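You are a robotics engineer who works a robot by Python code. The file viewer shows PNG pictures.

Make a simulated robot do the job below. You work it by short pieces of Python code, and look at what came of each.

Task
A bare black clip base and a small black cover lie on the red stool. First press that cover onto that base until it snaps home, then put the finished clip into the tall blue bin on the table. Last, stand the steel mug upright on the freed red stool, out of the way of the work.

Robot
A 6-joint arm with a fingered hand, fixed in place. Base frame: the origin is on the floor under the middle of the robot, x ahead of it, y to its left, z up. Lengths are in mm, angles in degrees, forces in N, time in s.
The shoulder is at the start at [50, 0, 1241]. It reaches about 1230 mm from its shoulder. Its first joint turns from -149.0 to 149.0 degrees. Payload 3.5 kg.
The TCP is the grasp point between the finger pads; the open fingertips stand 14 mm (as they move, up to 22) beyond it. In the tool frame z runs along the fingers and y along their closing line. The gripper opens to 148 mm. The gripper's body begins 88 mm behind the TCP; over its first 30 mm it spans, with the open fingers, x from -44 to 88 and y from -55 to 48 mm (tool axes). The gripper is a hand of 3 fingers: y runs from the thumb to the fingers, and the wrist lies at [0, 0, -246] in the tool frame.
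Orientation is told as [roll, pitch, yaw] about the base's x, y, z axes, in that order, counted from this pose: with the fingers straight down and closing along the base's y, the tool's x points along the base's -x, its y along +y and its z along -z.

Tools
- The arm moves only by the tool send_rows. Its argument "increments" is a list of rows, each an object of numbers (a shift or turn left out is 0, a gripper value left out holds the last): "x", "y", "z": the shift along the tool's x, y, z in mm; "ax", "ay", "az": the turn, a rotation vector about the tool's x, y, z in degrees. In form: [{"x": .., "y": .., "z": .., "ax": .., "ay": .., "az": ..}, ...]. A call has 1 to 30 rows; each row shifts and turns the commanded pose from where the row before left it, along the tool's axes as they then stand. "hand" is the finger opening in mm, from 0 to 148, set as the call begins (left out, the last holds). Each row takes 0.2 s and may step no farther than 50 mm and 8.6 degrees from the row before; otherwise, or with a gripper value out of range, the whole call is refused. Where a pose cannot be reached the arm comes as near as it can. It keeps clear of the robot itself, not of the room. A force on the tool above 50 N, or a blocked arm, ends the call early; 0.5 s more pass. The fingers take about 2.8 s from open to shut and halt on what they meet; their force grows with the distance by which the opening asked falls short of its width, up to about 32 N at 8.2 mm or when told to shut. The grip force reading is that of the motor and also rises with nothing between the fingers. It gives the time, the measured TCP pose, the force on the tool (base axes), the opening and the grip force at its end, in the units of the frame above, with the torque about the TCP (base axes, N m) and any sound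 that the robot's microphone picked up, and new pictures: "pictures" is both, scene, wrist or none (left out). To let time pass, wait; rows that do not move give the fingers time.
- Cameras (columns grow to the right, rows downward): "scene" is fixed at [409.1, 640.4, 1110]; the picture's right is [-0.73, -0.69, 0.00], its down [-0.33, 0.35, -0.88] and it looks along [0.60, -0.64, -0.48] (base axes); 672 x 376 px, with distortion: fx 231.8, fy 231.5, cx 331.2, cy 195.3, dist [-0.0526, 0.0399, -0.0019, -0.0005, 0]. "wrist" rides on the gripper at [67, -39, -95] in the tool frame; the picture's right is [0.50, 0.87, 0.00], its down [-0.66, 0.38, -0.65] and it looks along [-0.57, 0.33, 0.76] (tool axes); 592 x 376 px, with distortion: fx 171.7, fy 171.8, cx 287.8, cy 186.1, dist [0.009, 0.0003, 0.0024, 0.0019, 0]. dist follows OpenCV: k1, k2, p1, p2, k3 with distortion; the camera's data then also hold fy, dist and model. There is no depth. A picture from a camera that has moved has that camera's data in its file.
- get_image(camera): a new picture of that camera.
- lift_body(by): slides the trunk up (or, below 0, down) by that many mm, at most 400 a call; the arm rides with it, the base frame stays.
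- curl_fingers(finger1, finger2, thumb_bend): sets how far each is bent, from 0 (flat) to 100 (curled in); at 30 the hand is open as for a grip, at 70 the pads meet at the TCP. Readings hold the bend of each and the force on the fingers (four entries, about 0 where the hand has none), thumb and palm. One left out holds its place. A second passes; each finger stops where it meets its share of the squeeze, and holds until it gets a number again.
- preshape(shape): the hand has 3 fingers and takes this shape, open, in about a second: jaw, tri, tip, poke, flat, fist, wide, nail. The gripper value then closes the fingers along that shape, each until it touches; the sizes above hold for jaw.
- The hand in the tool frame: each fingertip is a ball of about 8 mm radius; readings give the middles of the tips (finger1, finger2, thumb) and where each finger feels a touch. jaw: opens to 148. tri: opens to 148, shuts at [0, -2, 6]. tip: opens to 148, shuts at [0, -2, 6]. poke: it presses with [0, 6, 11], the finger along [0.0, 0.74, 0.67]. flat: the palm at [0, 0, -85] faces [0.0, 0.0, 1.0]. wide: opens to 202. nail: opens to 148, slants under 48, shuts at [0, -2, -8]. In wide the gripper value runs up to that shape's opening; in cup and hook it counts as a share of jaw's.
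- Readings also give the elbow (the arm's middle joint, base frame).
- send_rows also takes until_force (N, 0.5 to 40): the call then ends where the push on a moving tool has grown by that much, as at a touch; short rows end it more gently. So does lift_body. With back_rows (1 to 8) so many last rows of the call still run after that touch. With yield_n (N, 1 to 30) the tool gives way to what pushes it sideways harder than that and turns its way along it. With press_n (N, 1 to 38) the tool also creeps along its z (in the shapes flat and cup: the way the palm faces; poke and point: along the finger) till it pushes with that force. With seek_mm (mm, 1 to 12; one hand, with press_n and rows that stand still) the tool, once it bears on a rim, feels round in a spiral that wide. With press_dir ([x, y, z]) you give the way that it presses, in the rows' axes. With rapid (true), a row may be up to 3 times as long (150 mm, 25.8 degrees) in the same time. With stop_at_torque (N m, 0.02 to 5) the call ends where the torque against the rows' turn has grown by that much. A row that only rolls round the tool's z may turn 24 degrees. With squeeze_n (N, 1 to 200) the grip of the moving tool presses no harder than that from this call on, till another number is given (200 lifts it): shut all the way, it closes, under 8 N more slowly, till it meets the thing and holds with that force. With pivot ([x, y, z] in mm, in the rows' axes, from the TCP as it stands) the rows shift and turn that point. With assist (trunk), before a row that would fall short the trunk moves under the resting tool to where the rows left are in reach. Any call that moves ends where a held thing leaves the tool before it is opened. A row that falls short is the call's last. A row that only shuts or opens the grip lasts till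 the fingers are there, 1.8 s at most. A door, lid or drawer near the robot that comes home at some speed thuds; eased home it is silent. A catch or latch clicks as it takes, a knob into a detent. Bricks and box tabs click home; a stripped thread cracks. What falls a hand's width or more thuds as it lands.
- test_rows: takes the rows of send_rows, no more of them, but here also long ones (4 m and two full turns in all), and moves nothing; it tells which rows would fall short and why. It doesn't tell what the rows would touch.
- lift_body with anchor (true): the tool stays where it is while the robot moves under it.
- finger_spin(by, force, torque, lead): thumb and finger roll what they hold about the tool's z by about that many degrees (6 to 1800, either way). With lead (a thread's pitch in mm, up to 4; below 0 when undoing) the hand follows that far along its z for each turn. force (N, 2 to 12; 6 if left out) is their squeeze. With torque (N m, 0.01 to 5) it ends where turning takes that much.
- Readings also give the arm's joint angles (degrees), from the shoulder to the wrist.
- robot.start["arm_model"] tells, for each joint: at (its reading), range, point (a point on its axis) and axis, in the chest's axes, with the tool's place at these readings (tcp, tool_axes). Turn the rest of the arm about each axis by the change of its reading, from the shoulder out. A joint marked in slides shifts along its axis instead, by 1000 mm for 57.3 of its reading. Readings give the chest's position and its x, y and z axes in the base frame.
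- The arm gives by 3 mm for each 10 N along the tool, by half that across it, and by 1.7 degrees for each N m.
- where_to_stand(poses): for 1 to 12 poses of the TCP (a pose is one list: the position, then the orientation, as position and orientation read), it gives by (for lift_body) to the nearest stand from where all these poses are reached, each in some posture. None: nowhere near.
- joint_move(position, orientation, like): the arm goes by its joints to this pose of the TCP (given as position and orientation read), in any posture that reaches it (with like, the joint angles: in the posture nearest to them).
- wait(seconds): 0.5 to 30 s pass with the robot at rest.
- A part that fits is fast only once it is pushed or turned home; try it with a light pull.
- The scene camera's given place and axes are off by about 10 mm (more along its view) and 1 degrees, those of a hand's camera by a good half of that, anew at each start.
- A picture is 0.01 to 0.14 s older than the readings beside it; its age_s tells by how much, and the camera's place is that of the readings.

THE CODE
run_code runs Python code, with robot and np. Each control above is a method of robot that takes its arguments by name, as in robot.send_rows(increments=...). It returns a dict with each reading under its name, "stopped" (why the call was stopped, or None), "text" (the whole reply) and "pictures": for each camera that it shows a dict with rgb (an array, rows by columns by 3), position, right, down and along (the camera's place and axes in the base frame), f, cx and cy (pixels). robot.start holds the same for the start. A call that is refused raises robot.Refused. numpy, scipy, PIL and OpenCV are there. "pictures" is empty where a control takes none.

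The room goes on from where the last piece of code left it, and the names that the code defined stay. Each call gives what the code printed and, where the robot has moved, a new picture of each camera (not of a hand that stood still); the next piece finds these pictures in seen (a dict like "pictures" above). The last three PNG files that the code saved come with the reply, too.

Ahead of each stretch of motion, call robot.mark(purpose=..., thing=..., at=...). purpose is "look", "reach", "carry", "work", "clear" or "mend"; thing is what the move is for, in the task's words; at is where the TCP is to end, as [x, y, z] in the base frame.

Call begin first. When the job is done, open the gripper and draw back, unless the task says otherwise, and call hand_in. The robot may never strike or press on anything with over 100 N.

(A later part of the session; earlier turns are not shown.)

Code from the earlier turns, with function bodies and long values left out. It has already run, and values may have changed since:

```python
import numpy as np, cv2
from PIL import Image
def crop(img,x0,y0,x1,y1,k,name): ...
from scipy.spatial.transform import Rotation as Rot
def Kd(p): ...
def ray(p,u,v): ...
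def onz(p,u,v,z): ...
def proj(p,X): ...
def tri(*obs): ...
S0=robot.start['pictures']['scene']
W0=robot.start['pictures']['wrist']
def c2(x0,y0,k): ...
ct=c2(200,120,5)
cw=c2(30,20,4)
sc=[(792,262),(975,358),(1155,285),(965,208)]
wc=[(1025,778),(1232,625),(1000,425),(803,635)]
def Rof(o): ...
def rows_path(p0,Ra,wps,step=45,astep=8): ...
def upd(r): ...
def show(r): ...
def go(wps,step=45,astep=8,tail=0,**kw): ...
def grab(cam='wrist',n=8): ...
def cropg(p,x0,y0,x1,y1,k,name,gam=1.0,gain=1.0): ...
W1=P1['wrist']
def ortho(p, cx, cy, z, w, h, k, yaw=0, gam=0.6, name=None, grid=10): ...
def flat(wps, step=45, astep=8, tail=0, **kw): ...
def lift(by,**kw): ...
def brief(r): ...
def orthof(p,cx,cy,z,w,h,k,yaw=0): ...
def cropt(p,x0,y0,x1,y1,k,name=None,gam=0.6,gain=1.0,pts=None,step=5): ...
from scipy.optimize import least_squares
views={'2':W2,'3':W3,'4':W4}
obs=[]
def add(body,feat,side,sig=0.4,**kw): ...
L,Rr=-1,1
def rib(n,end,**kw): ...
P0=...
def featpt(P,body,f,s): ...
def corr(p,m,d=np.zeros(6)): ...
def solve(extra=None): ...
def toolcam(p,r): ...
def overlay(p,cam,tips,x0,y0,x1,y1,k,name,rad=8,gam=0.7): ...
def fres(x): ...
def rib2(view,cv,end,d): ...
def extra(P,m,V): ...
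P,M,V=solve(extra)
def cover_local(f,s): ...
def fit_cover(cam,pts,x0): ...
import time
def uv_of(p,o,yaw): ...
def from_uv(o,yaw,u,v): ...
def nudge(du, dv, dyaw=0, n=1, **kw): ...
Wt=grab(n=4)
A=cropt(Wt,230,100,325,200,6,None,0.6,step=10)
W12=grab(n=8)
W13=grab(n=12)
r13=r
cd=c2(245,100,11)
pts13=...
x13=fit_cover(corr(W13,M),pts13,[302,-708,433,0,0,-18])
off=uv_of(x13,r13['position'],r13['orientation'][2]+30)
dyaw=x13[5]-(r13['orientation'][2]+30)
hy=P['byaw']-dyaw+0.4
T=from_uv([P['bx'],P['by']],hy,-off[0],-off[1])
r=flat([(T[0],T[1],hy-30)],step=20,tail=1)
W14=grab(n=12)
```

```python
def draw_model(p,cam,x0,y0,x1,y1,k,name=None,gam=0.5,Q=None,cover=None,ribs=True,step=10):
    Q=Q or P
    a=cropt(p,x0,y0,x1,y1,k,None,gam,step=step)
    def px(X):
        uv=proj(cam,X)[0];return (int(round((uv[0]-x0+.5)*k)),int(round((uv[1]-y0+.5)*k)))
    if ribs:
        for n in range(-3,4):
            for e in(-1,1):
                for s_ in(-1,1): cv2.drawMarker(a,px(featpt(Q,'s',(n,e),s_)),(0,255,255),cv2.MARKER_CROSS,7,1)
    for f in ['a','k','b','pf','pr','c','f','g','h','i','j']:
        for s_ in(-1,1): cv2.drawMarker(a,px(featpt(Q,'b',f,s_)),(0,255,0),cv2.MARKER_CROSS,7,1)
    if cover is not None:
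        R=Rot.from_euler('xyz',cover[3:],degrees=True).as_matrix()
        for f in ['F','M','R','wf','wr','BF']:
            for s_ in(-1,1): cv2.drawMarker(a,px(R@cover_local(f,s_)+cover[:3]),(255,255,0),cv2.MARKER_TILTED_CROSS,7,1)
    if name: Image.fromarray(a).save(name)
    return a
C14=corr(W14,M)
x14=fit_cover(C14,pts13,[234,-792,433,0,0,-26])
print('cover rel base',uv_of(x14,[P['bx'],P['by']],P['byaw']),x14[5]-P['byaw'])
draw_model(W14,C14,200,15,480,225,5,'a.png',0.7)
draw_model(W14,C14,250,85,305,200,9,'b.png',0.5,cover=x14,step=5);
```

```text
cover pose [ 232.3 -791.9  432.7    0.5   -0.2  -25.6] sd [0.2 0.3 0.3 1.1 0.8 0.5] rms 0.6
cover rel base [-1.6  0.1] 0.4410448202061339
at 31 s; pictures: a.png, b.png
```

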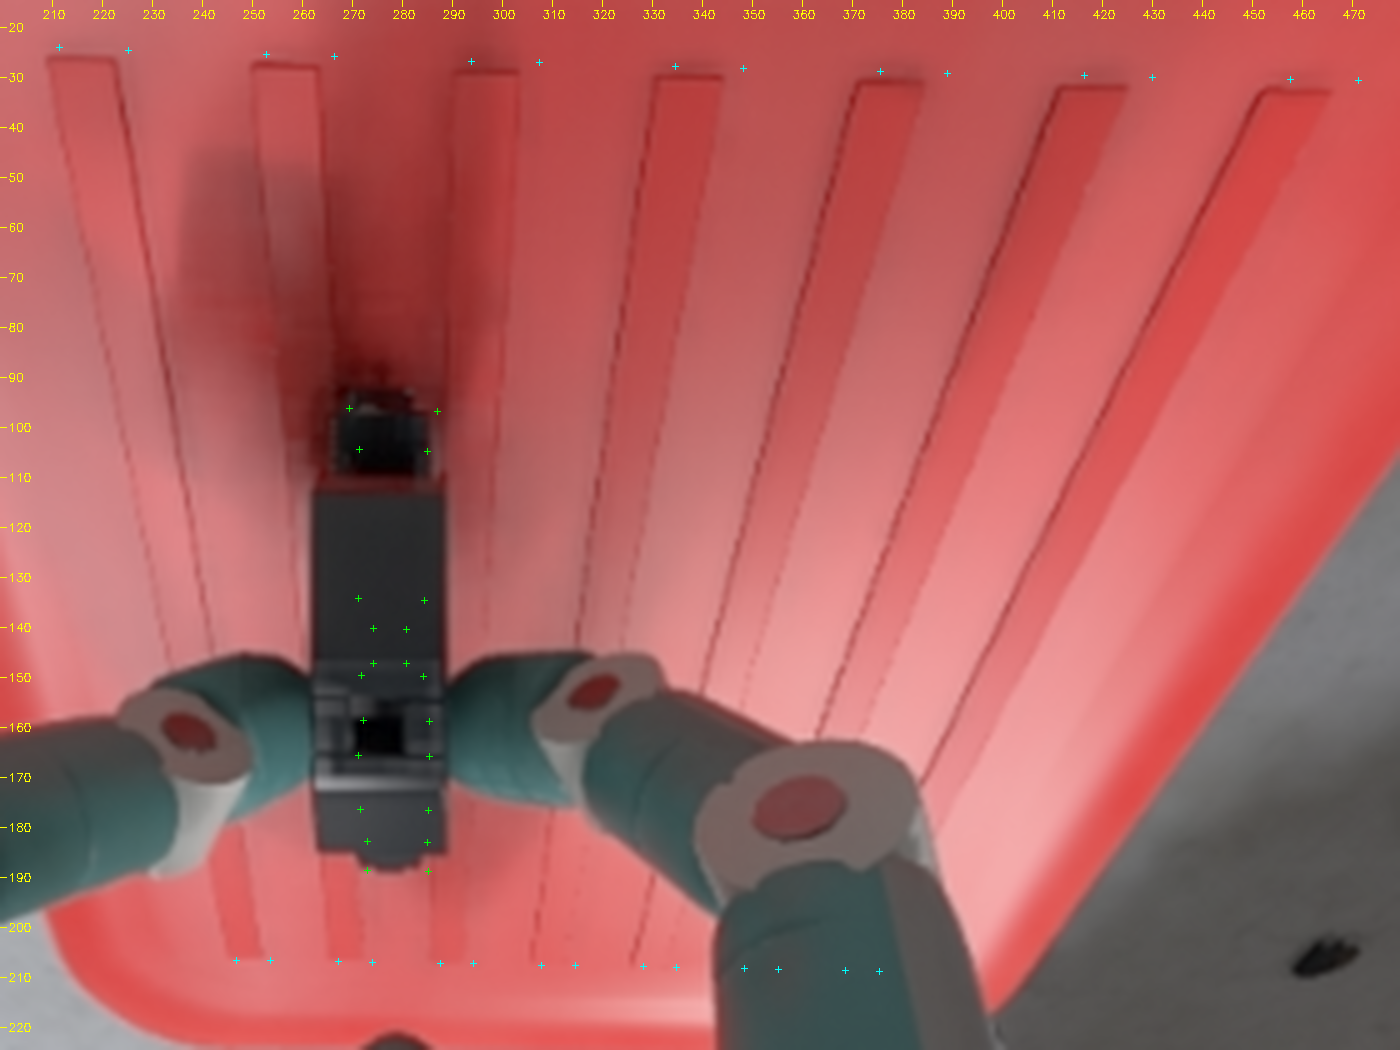

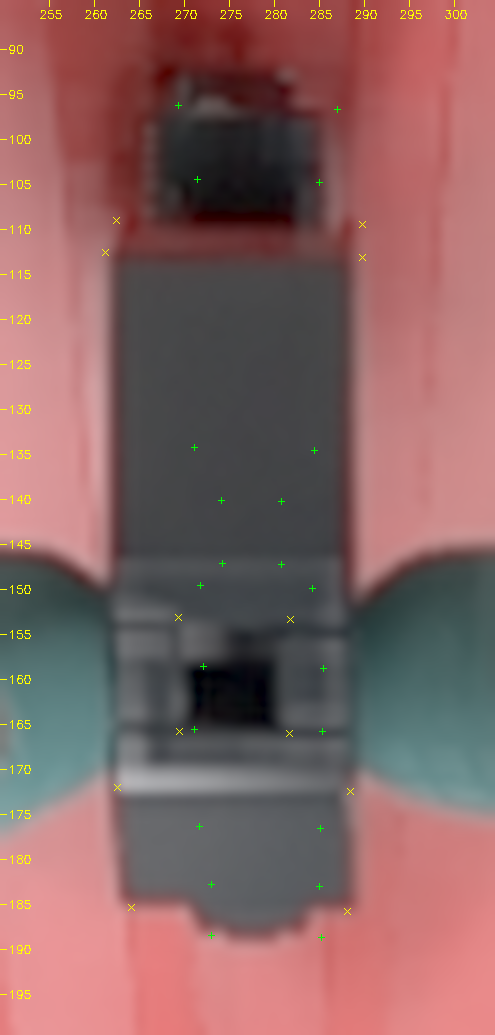

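```python
_old=featpt
def featpt(P,body,f,s):
    if body=='c' and f in('F','M','R','BF','BR'):
        Q=dict(P);Q['cw']={'F':P['cwF'],'BF':P['cwF'],'M':P['cw'],'R':P['cwR'],'BR':P['cwR']}[f]
        return _old(Q,body,f,s)
    return _old(P,body,f,s)
P0.update(P);P0.update(cwF=8.2,cwR=9)
views['8']=W14
c5=c2(200,15,5)
rib2('8',c5,-1,{-3:[(46,57),(116,59)],-2:[(250,62),(320,65)],-1:[(452,69),(520,71)],0:[(655,74),(724,76)],1:[(855,80),(925,82)],2:[(1057,85),(1130,87)],3:[(1261,89),(1334,91)]})
rib2('8',c5,1,{-3:[(230,957),(265,958)],-2:[(330,959),(366,960)],-1:[(430,961),(466,962)],0:[(530,963),(566,964)]})
c9=c2(250,85,9)
add('b','a',L,.7,w8=c9(148,112));add('b','a',Rr,.7,w8=c9(322,110))
add('b','j',L,.7,w8=c9(190,925));add('b','j',Rr,.7,w8=c9(312,927))
_solve_src=None
def solve(extra=None,loose=()):
    keys=list(P0);vk=list(views)
    sg=np.array([[3,3,3,.3,.3,.4] if k in loose else [.7,.7,.7,.12,.12,.15] for k in vk])
    def unpack(x):
        P=dict(zip(keys,x));m=x[len(keys):len(keys)+6];D=x[len(keys)+6:].reshape(-1,6)
        return P,m,D,{k:corr(views[k],m,D[i]) for i,k in enumerate(vk)}
    def res(x):
        P,m,D,V=unpack(x);out=[]
        for k in vk:
            oo=[o for o in obs if o[0]==k]
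            if not oo: continue
            X=np.array([featpt(P,o[1],o[2],o[3]) for o in oo]);uv=proj(V[k],X)
            out.append(((uv-np.array([o[4:6] for o in oo]))/np.array([o[6] for o in oo])[:,None]).ravel())
        out+= [m[:3]/5,m[3:]/0.5,(D/sg).ravel(),np.array([(P['uBF']-P['uF'])/0.5,(P['hR']-P['hM'])/1.0])]
        if extra: out.append(extra(P,m,V))
        return np.concatenate(out)
    x0=np.r_[[P0[k] for k in keys],M,np.zeros(6*len(vk))].astype(float)
    s=least_squares(res,x0,loss='soft_l1',f_scale=1.5)
    sd=np.sqrt(np.diag(np.linalg.pinv(s.jac.T@s.jac)))
    P,m,D,V=unpack(s.x)
    print('rms',np.sqrt(np.mean(s.fun**2)));print(', '.join(f'{k}={P[k]:.1f}({sd[i]:.1f})' for i,k in enumerate(keys)))
    print('mount',np.round(m,2).tolist(),np.round(sd[len(keys):len(keys)+6],2).tolist());print(np.round(D,2).tolist())
    return P,m,V
def extra(P,m,V): return np.array([(m[0]-8.45)/0.9,(m[1]-2.57)/1.7,(P['z0']-399)/1.2])
P,M,V=solve(extra,loose=('8',))
HB=0.0
x14=fit_cover(V['8'],pts13,[234,-792,433,0,0,-26])
print('cover rel base',uv_of(x14,[P['bx'],P['by']],P['byaw']),x14[5]-P['byaw'])
draw_model(W14,V['8'],200,15,480,225,5,'a.png',0.7)
draw_model(W14,V['8'],250,85,305,200,9,'b.png',0.5,cover=x14,step=5);
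```

```text
rms 0.8459206574984722
z0=399.1(1.1), sx=266.3(1.3), sy=-764.3(0.9), syaw=-25.9(0.4), sl=83.5(0.5), sp=25.7(0.2), sw=4.3(0.0), bx=233.9(1.4), by=-792.8(1.0), byaw=-25.9(0.4), cx=294.9(1.2), cy=-712.6(0.9), cyaw=-26.1(0.5), hp=7.6(0.4), ua=-28.6(0.2), wa=6.6(0.2), ub=-4.6(0.1), ww=5.2(0.1), hw=19.8(0.4), uc=8.7(0.2), pl=2.6(0.1), pw=2.5(0.1), hpf=25.7(0.4), hpr=27.0(0.4), uf=24.8(0.2), w2=6.3(0.1), h2=19.4(0.5), uh=36.9(0.3), ui=54.5(0.4), uj=62.1(0.6), wj=6.9(0.3), uk=-23.0(0.2), uF=-26.1(0.3), hF=9.0(0.6), cw=8.9(0.1), uM=7.9(0.2), hM=21.7(0.6), uR=20.4(0.4), hR=20.6(0.6), wl=3.9(0.1), wwin=4.0(0.1), uBR=17.6(0.8), uBF=-26.0(0.3), cwF=7.9(0.1), cwR=9.3(0.1)
mount [8.85, 2.33, 3.1, 0.02, 0.13, -0.27] [0.82, 1.05, 1.74, 0.12, 0.29, 0.34]
[[-0.24, 0.2, 0.1, 0.03, 0.02, -0.02], [0.07, 0.5, -0.79, 0.09, -0.03, -0.02], [-0.48, -0.47, 0.34, -0.0, -0.01, -0.06], [0.63, -0.57, 0.6, -0.08, 0.11, 0.35], [-0.05, 0.25, -0.12, -0.02, -0.01, 0.02], [0.09, -0.08, -0.32, 0.03, -0.02, -0.1], [0.43, 2.46, 1.38, -0.1, 0.05, 0.01]]
cover pose [ 232.6 -790.   433.1   -0.4    0.4  -25.9] sd [0.2 0.3 0.3 0.9 0.7 0.4] rms 0.35
cover rel base [-2.5  1.9] 0.03439504162411211
at 31 s; pictures: a.png, b.png
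```

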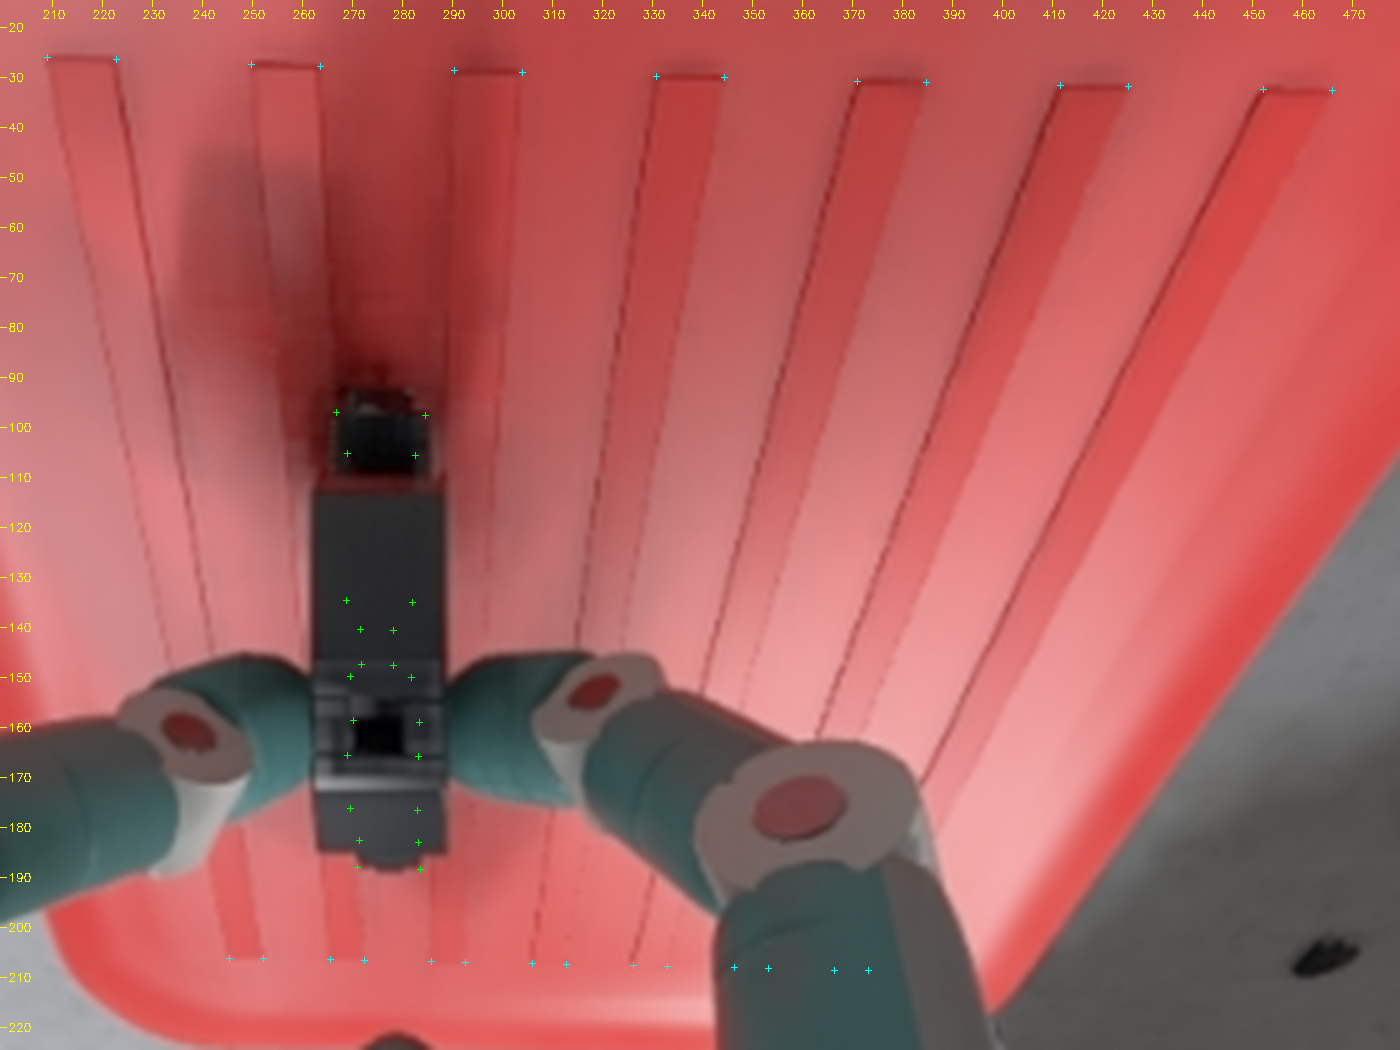

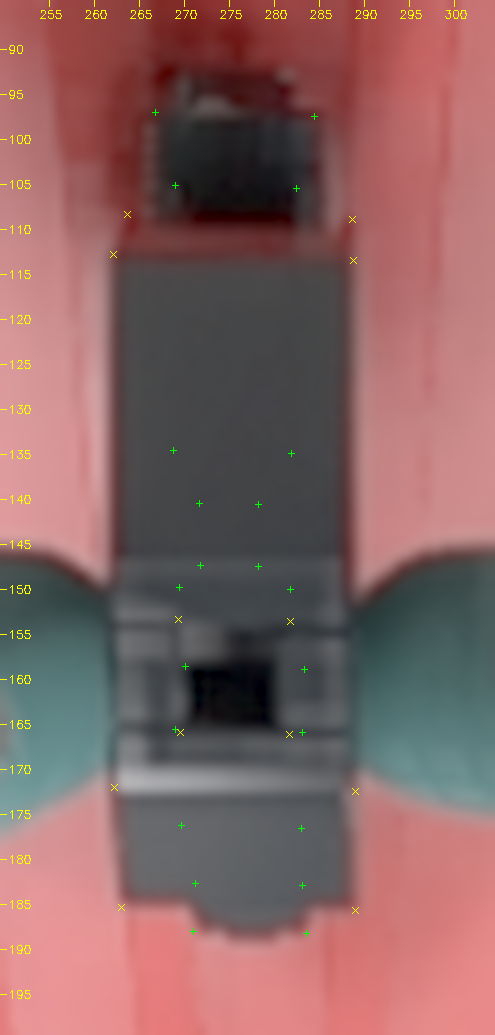

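```python
from scipy.ndimage import map_coordinates
from scipy.optimize import minimize
def hpimg(p):
    a=np.log(np.asarray(p['rgb'],float)[...,:].sum(2)+30)
    h=cv2.GaussianBlur(a,(0,0),0.8)-cv2.GaussianBlur(a,(0,0),2.5);return np.clip(h,-.04,.04)
def redmask(p):
    a=np.asarray(p['rgb'],float);m=((a[...,0]>1.55*a[...,1])&(a[...,0]>70)).astype(np.uint8)
    return cv2.erode(m,np.ones((11,11),np.uint8))
uu,vv=np.meshgrid(np.arange(-92,92,0.7),np.arange(-90,90,0.5))
G=np.stack([*from_uv([P['sx'],P['sy']],P['syaw'],uu.ravel(),vv.ravel()),np.full(uu.size,P['z0'])],1)
dv_=np.abs(((vv.ravel()+P['sp']/2)%P['sp'])-P['sp']/2);du_=np.abs(uu.ravel())
G=G[((np.abs(dv_-P['sw'])<2.5)&(du_<P['sl']+3))|((np.abs(du_-P['sl'])<3)&(dv_<P['sw']+2))]
def samp(img,uv,o=1): return map_coordinates(img,[uv[:,1],uv[:,0]],order=o,mode='constant')
refuv=proj(V['8'],G);refv=samp(hpimg(W14),refuv);refm=samp(redmask(W14).astype(float),refuv)>.99
def locate(p,d0=np.zeros(6)):
    h=hpimg(p);m=refm&(samp(redmask(p).astype(float),proj(corr(p,M,d0),G))>.99)
    Gm=G[m];rv=refv[m];rv=(rv-rv.mean())/rv.std()
    def cost(d):
        s_=samp(h,proj(corr(p,M,d),Gm));return -np.mean(rv*(s_-s_.mean()))/s_.std()+0.002*np.sum((d[3:]/.15)**2)
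    best=min(([a,b,c,0,0,0] for a in(-2,0,2) for b in(-3,-1.5,0,1.5,3) for c in (-1.5,0,1.5)),key=lambda d:cost(np.array(d,float)+d0))
    s=minimize(cost,np.array(best,float)+d0,method='Powell',options=dict(xtol=0.01,ftol=1e-5))
    print('locate',np.round(s.x,2).tolist(),'ncc',round(-s.fun,3),m.sum());return corr(p,M,s.x)
def rel(cam,pts=None):
    x=fit_cover(cam,pts or pts13,[234,-792,cam['position'][2]-115,0,0,-26])
    print('cover rel base u,v',np.round(uv_of(x,[P['bx'],P['by']],P['byaw']),2),'yaw',round(x[5]-P['byaw'],2),'above seat',round(x[2]-P['z0']-P['hp'],1));return x
robot.mark(purpose='carry',thing='small black cover',at=[247.3,-800,440])
r=nudge(2.5,-1.9);brief(r)
r=lift(-14);brief(r)
W15=grab(n=12);r15=r
C15=locate(W15);x15=rel(C15)
draw_model(W15,C15,200,15,480,235,5,'a.png',0.7)
draw_model(W15,C15,250,85,305,205,9,'b.png',0.5,cover=x15,step=5);
```

```text
t 31.8 stopped None pos [247.3, -800.7, 453.0] [-0.1, 0.0, -54.7] F [0.8, -0.3, 0.3] T [-0.02, 0.0, 0.03] gap 15.5 grip 5.0 ff [5.1, 0.0, 0.1, 0.1, 5.1, 0.1] tips [[14.9, 9.3, 5.2], [-61.5, 36.0, 6.7], [0.6, -16.9, 5.9]]
   >> touch: [[12.6, 4.2, 5.6], -, [3.1, -11.7, 6.4]]
t 32.4 stopped None pos [247.3, -800.2, 439.1] [-0.1, 0.0, -54.6] F [-0.3, -0.1, -0.4] T [0.02, 0.01, 0.02] gap 15.5 grip 5.5 ff [5.1, 0.0, 0.1, 0.0, 5.0, 0.0] tips [[14.9, 9.3, 5.2], [-61.5, 36.0, 6.7], [0.6, -16.9, 5.9]]
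   >> touch: [[11.9, 4.4, 6.1], -, [3.1, -11.9, 6.1]]
locate [-0.65, 1.72, 2.34, -0.1, 0.06, -0.08] ncc 0.88 20304
cover pose [ 234.4 -793.1  420.7   -0.5    0.4  -25.8] sd [0.2 0.3 0.3 0.9 0.7 0.4] rms 0.35
cover rel base u,v [ 0.6 -0.1] yaw 0.11 above seat 13.9
at 32 s; pictures: scene, wrist, a.png, b.png
```

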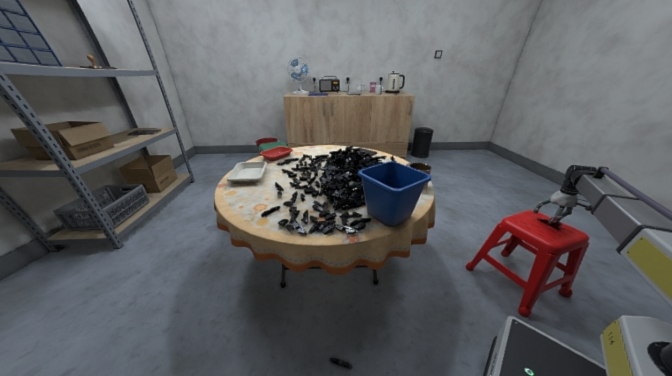

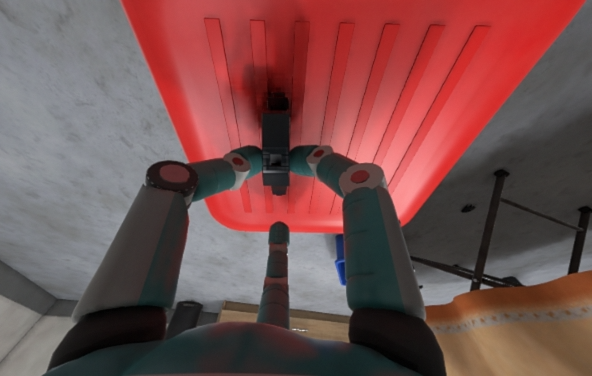

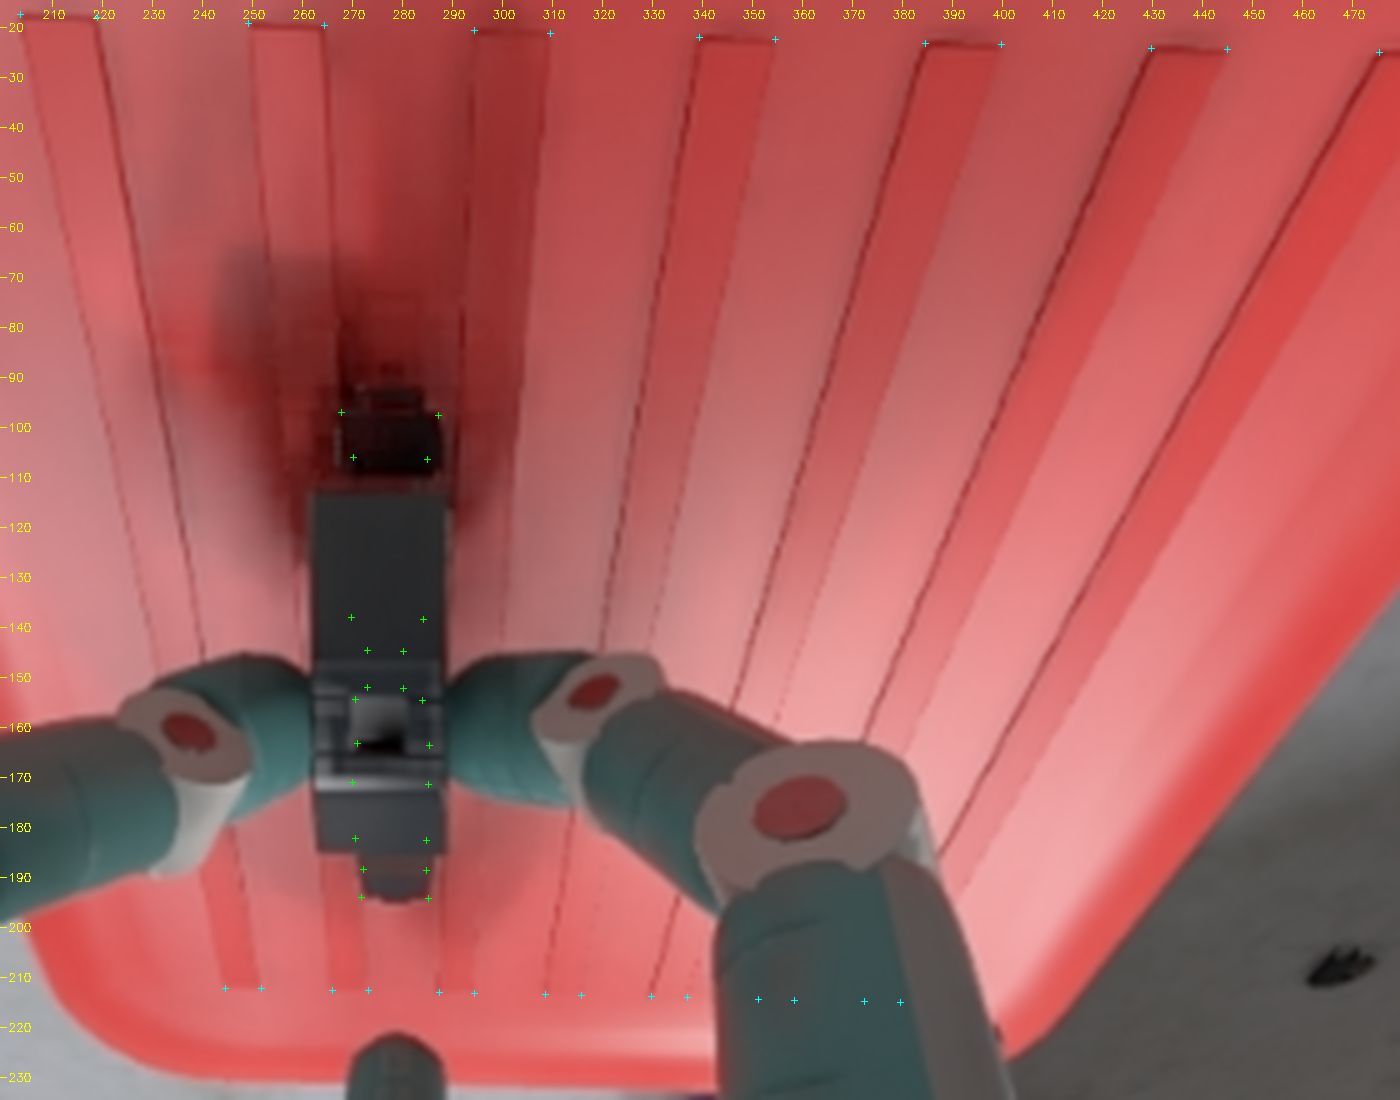

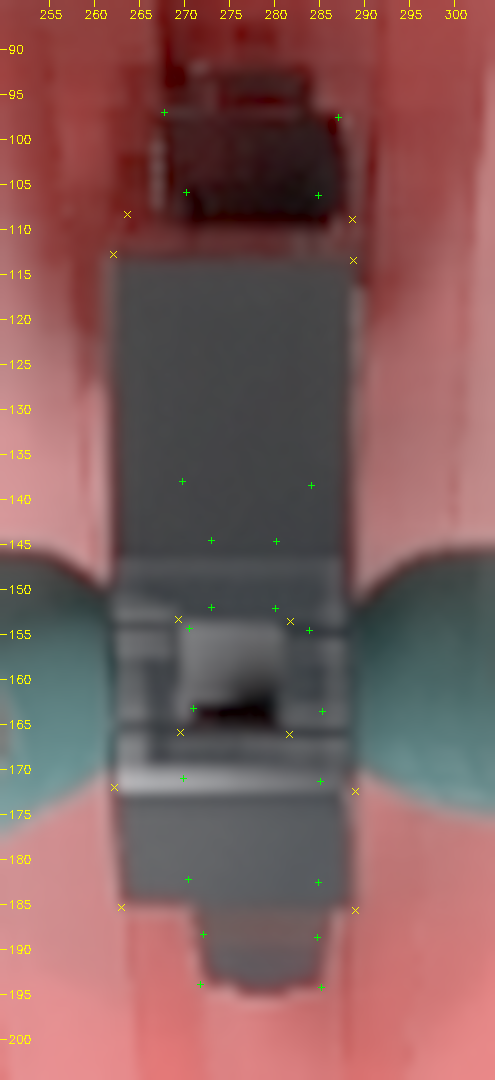

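```python
robot.mark(purpose='carry',thing='small black cover onto the clip base',at=[247.3,-800.2,425])
r=lift(-15,until_force=2.5);brief(r)
W16=grab(n=12);r16=r
C16=locate(W16);x16=rel(C16)
A=draw_model(W16,C16,245,85,310,210,8,None,0.5,cover=x16,step=5);B=cropt(W16,245,85,310,210,8,None,0.5)
Image.fromarray(np.hstack([A,B])).save('a.png')
```

```text
t 34.0 stopped the force on the tool changed by as much as was asked; the commanded pose is now the measured one pos [247.3, -801.6, 429.0] [-0.1, 0.0, -54.6] F [-0.1, -0.8, -0.5] T [-0.04, 0.0, 0.01] gap 15.3 grip 5.2 ff [5.3, 0.0, 0.1, 0.1, 5.2, 0.0] tips [[14.9, 9.3, 5.2], [-61.5, 36.0, 6.7], [0.6, -16.9, 5.9]]
   >> touch: [[12.0, 4.8, 5.2], -, [3.9, -10.6, 6.6]]
   >> heard: snap
   >> stopped: the force on the tool changed by as much as was asked; the commanded pose is now the measured one
locate [0.8, 1.59, 1.61, -0.08, 0.05, -0.08] ncc 0.856 18813
cover pose [ 234.1 -793.2  409.5   -0.5    0.5  -25.8] sd [0.2 0.3 0.3 0.9 0.7 0.4] rms 0.35
cover rel base u,v [ 0.4 -0.3] yaw 0.11 above seat 2.7
at 34 s; pictures: scene, wrist, a.png
```

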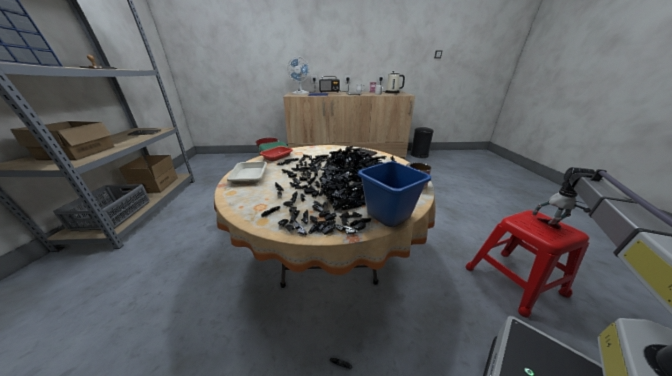

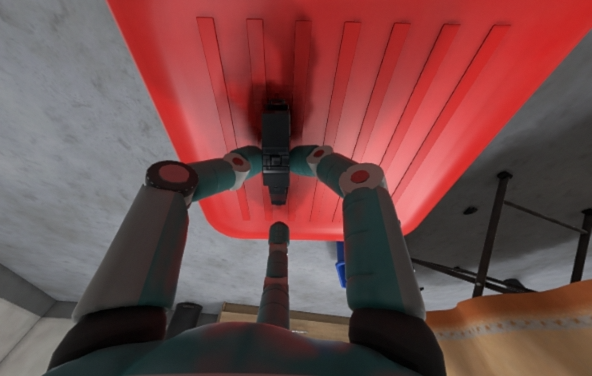

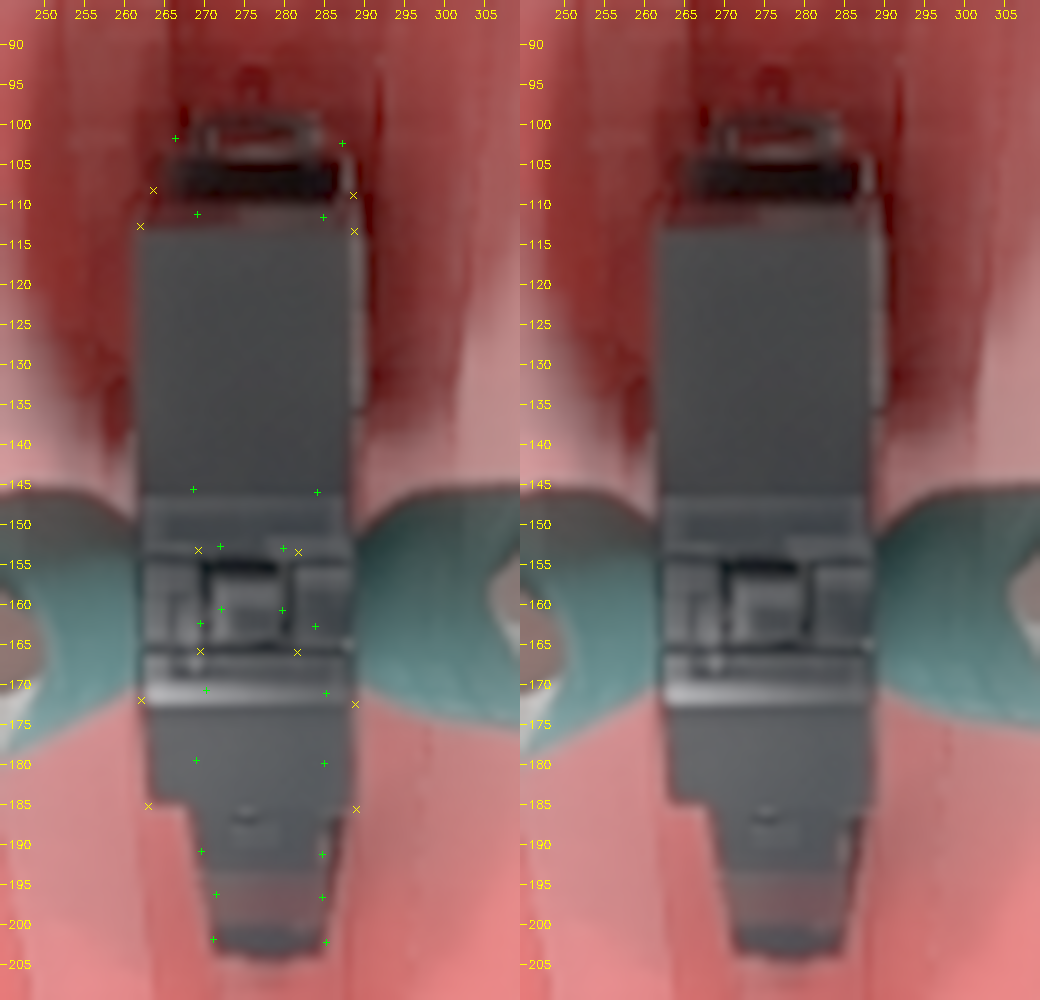

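```python
def base_local(f,s_):
    Q=dict(P);Q.update(bx=0,by=0,byaw=0,z0=-P['hp']);return featpt(Q,'b',f,s_)
bp=[('a',L,(265.8,104.3)),('a',Rr,(287.2,104.8)),('pf',L,(271.2,157)),('pf',Rr,(279.3,157.2)),('pr',L,(271.2,165.2)),('pr',Rr,(279.3,165.4)),('h',L,(269.3,193.4)),('h',Rr,(285.3,193.8)),('i',L,(270.8,199.7)),('i',Rr,(284.8,200))]
Xl=np.array([base_local(f,s_) for f,s_,_ in bp]);uv=np.array([q for *_,q in bp])
def res(x):
    R=Rot.from_euler('xyz',x[3:],degrees=True).as_matrix()
    return np.r_[(proj(C16,Xl@R.T+x[:3])-uv).ravel(),(x[3]-x16[3])/5]
s=least_squares(res,x16);print('base pose',s.x,'rms',np.sqrt(np.mean(s.fun**2)).round(2));print('cover pose',x16,'diff',s.x-x16)
S=grab('scene');cropg(S,520,195,580,240,18,'a.png',0.6);
```

```text
base pose [ 234.1 -792.8  411.2    0.5    1.   -25.9] rms 0.42
cover pose [ 234.1 -793.2  409.5   -0.5    0.5  -25.8] diff [-0.1  0.4  1.7  0.9  0.5 -0. ]
at 34 s; pictures: a.png
```

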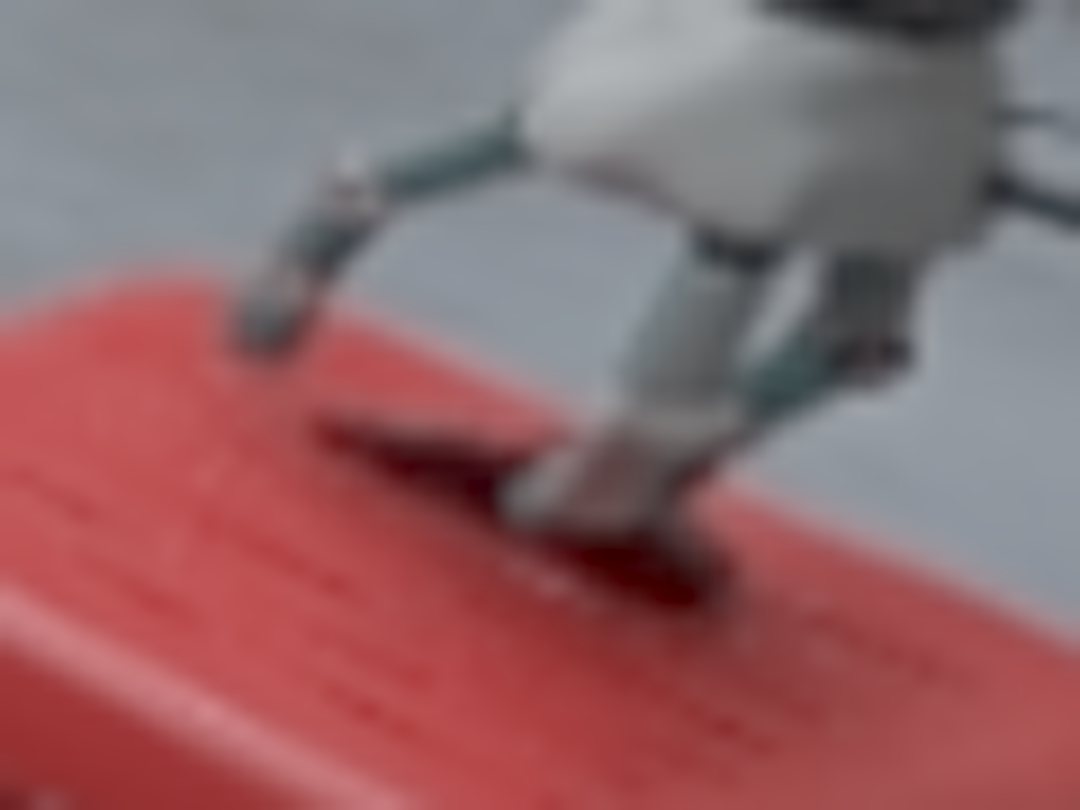

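```python
robot.mark(purpose='carry',thing='finished clip',at=[247.3,-801.6,829])
r=lift(400);brief(r)
W17=grab(n=8);r17=r;S17=grab('scene')
cropt(W17,240,90,320,220,7,'a.png',0.6,step=10)
cropt(W17,280,190,520,330,5,'b.png',0.8,step=10);
```

```text
t 38.8 stopped None pos [247.9, -802.2, 829.2] [-0.1, 0.0, -54.6] F [-0.6, -0.2, -0.7] T [-0.01, -0.02, 0.01] gap 15.3 grip 5.2 ff [5.3, 0.0, 0.0, 0.1, 5.3, 0.0] tips [[14.9, 9.3, 5.2], [-61.5, 36.0, 6.7], [0.6, -16.9, 5.9]]
   >> touch: [[12.2, 4.0, 6.0], -, [2.5, -12.2, 6.1]]
at 39 s; pictures: scene, wrist, a.png, b.png
```

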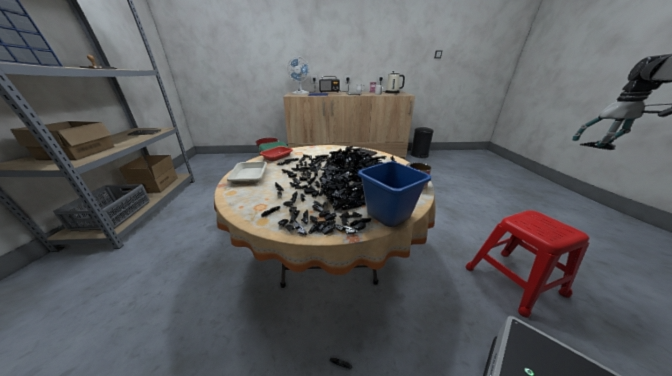

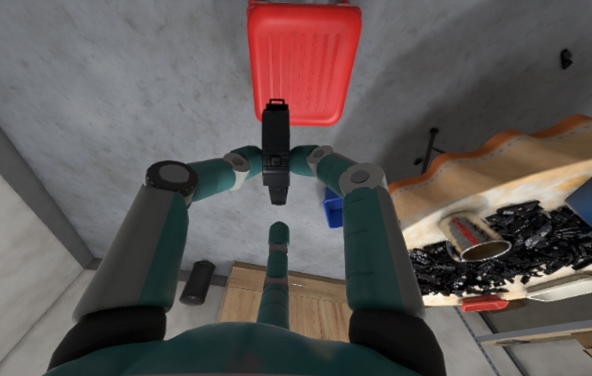

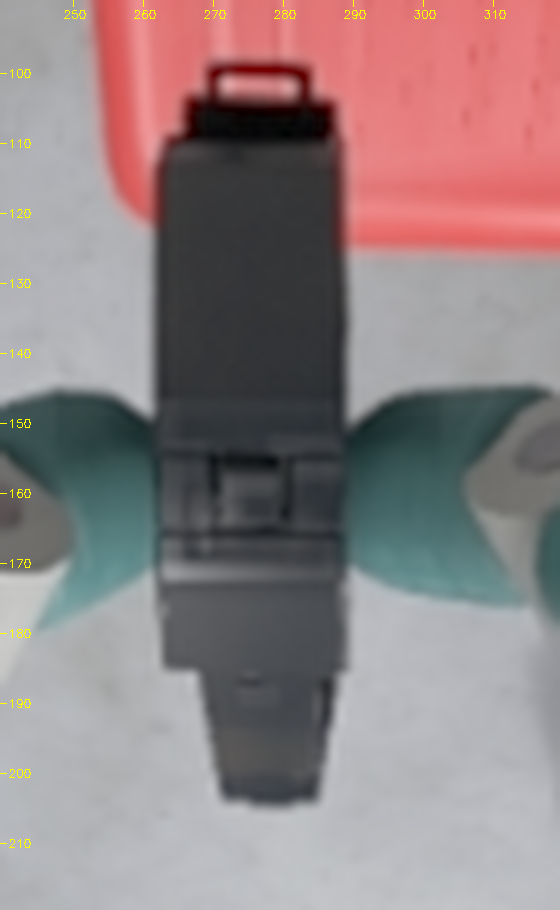

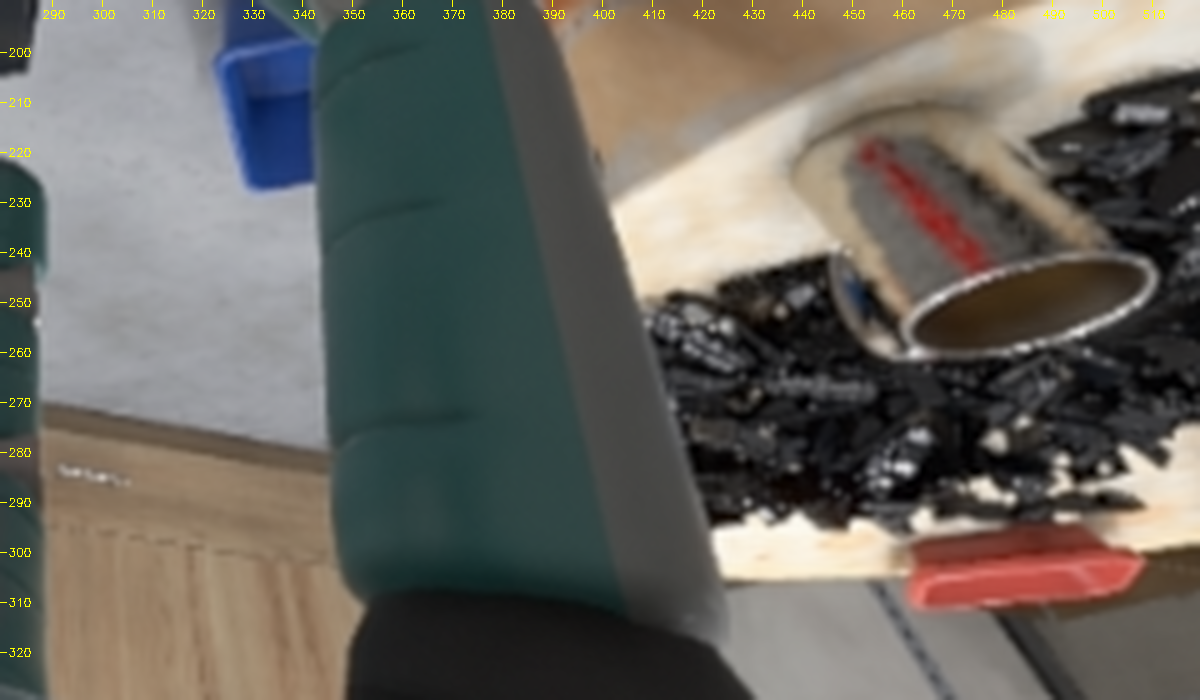

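```python
C0=corr(W0,M);C1=corr(W1,M);C17=corr(W17,M)
c17=c2(280,190,5);c1=c2(310,190,14)
rim=[(C17,[c17(*q) for q in [(905,335),(930,300),(1000,266),(1100,252),(1155,275),(1130,310),(1050,343),(950,356)]]),
(C1,[c1(*q) for q in [(378,605),(430,520),(520,487),(620,470),(720,495),(752,560),(690,640),(560,680),(440,675)]]),
(C0,[cw(*q) for q in [(392,295),(415,268),(460,262),(520,288),(575,340),(598,395),(585,440),(550,454)]])]
def circ_res(x,data):
    out=[]
    for cam,pts in data:
        th=np.linspace(0,2*np.pi,1440);uv=proj(cam,np.stack([x[0]+x[3]*np.cos(th),x[1]+x[3]*np.sin(th),np.full_like(th,x[2])],1))
        for q in pts:
            p_=onz(cam,*q,x[2]);sg=np.sign(np.hypot(p_[0]-x[0],p_[1]-x[1])-x[3])
            out.append(sg*np.min(np.linalg.norm(uv-q,axis=1)))
    return np.array(out)
s=least_squares(circ_res,[827,-455,674,52],args=(rim,),diff_step=1e-4);mug=s.x;print('mug rim',mug,np.round(s.fun,1))
bot=[(C17,[c17(*q) for q in [(795,165),(830,128),(880,108),(940,105),(985,118)]]),(C1,[c1(*q) for q in [(320,310),(380,245),(480,218),(570,228),(630,275)]]),(C0,[cw(*q) for q in [(540,232),(600,250),(645,295),(662,340)]])]
s=least_squares(lambda y:circ_res([mug[0],mug[1],y[0],y[1]],bot),[560,50],diff_step=1e-4);print('mug foot z,r',s.x,np.round(s.fun,1))
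print('handle outer top',tri((C17,*c17(880,352)),(C1,*c1(330,660))),'outer low',tri((C17,*c17(832,262)),(C1,*c1(315,530))))
for a,b in zip(sc,wc): print(tri((S0,*ct(*a)),(C0,*cw(*b))))
print('bin corner from W0,W1',tri((C0,*cw(1232,625)),(C1,983/2-.25,478/2-.25)))
print('clip in scene',proj(S17,[245,-797,812]))
cropg(S17,560,40,672,160,8,'a.png',0.8);cropg(S0,430,0,540,125,8,'b.png',0.8);
```

```text
mug rim [ 827.2 -448.7  664.9   55.1] [ 0.3 -0.1  0.4 -0.2 -0.5  0.8  0.8  0.8 -0.1  0.4 -0.1  0.4  0.4 -0.1
 -0.3 -0.5 -0.1 -0.5 -0.1  0.2 -0.1  0.1  0.2  0.1 -0.5]
mug foot z,r [560.6  52.6] [-0.1  0.8  0.5 -0.7  0.2  0.1  0.2 -0.3 -0.5 -0.4  0.5 -0.2 -0.3 -0.1]
handle outer top (array([ 881.9, -505. ,  656.8]), [0.3, 0.3]) outer low (array([ 914.9, -484.6,  582.4]), [2.9, 2.9])
(array([907.2, -39.7, 751.1]), [1.9, 1.9])
(array([719.2,   1.1, 748.4]), [4.5, 4.5])
(array([ 676.8, -187.1,  754.8]), [3.1, 3.1])
(array([ 861.6, -229.3,  753.1]), [6.1, 6.1])
bin corner from W0,W1 (array([717.5,  -2.1, 747.5]), [3.2, 3.2])
clip in scene [[599.3 149. ]]
at 39 s; pictures: a.png, b.png
```

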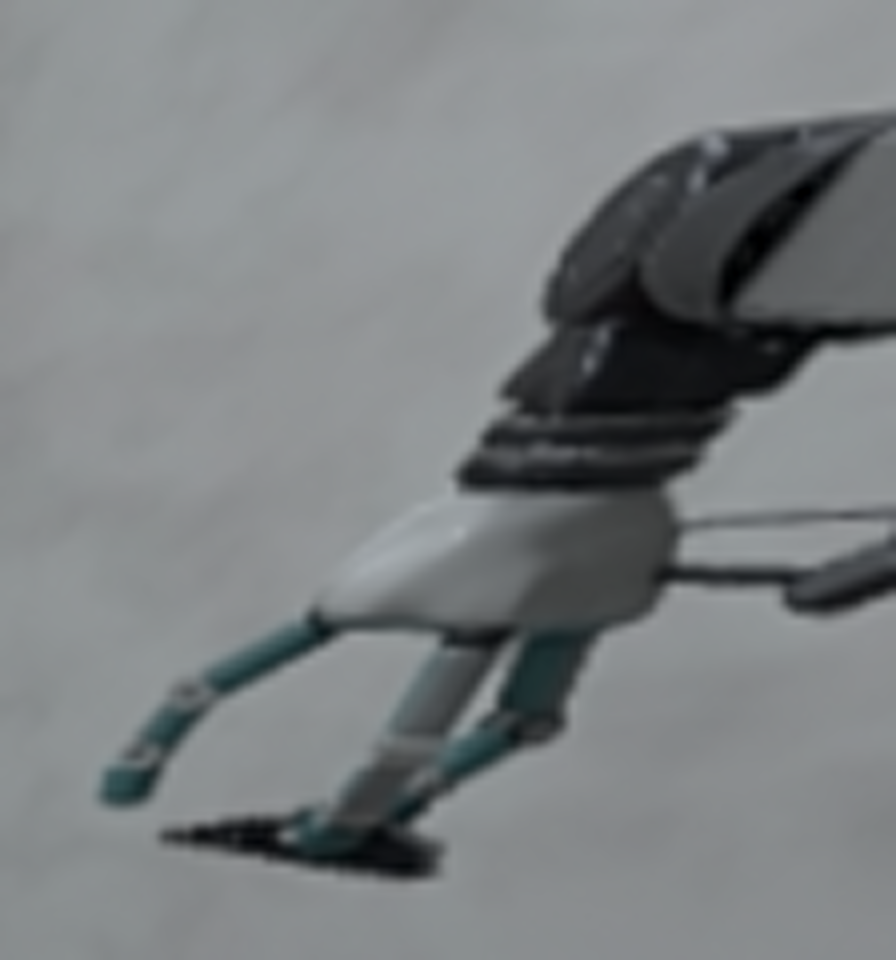

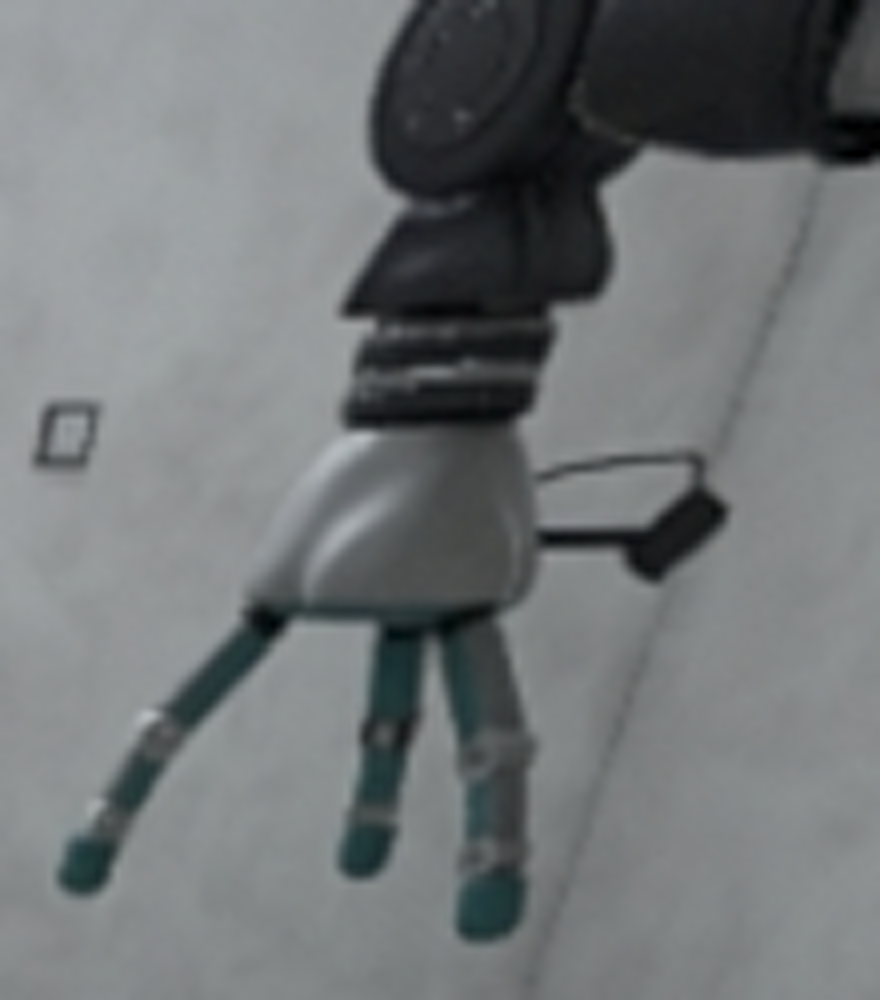

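```python
robot.mark(purpose='carry',thing='finished clip to the tall blue bin',at=[791,-114,829])
r=flat([(791,-114,2.6)],step=40);brief(r)
W18=grab(n=6);r18=r;C18=corr(W18,M)
cropt(W18,100,0,460,300,4,'a.png',0.7,step=20)
ortho(C18,791,-114,750,320,320,3,yaw=32.6,name='b.png',grid=20,gam=0.8);
```

```text
t 40.1 stopped None pos [341.9, -685.7, 828.9] [0.0, 0.1, -44.8] F [0.2, -0.2, -0.4] T [0.0, -0.01, 0.01] gap 15.3 grip 4.8 ff [5.3, 0.0, 0.1, 0.1, 5.3, 0.0] tips [[14.9, 9.3, 5.2], [-61.5, 36.0, 6.7], [0.6, -16.9, 5.9]]
   >> touch: [[11.0, 4.0, 6.8], -, [2.7, -12.1, 5.4]]
   >> out of reach, approached as far as the arm can: row 4 (row 4: the arm can't take that pose from this posture; short by 10.0 mm and 1.0 degrees)
at 40 s; pictures: scene, wrist, a.png, b.png
```

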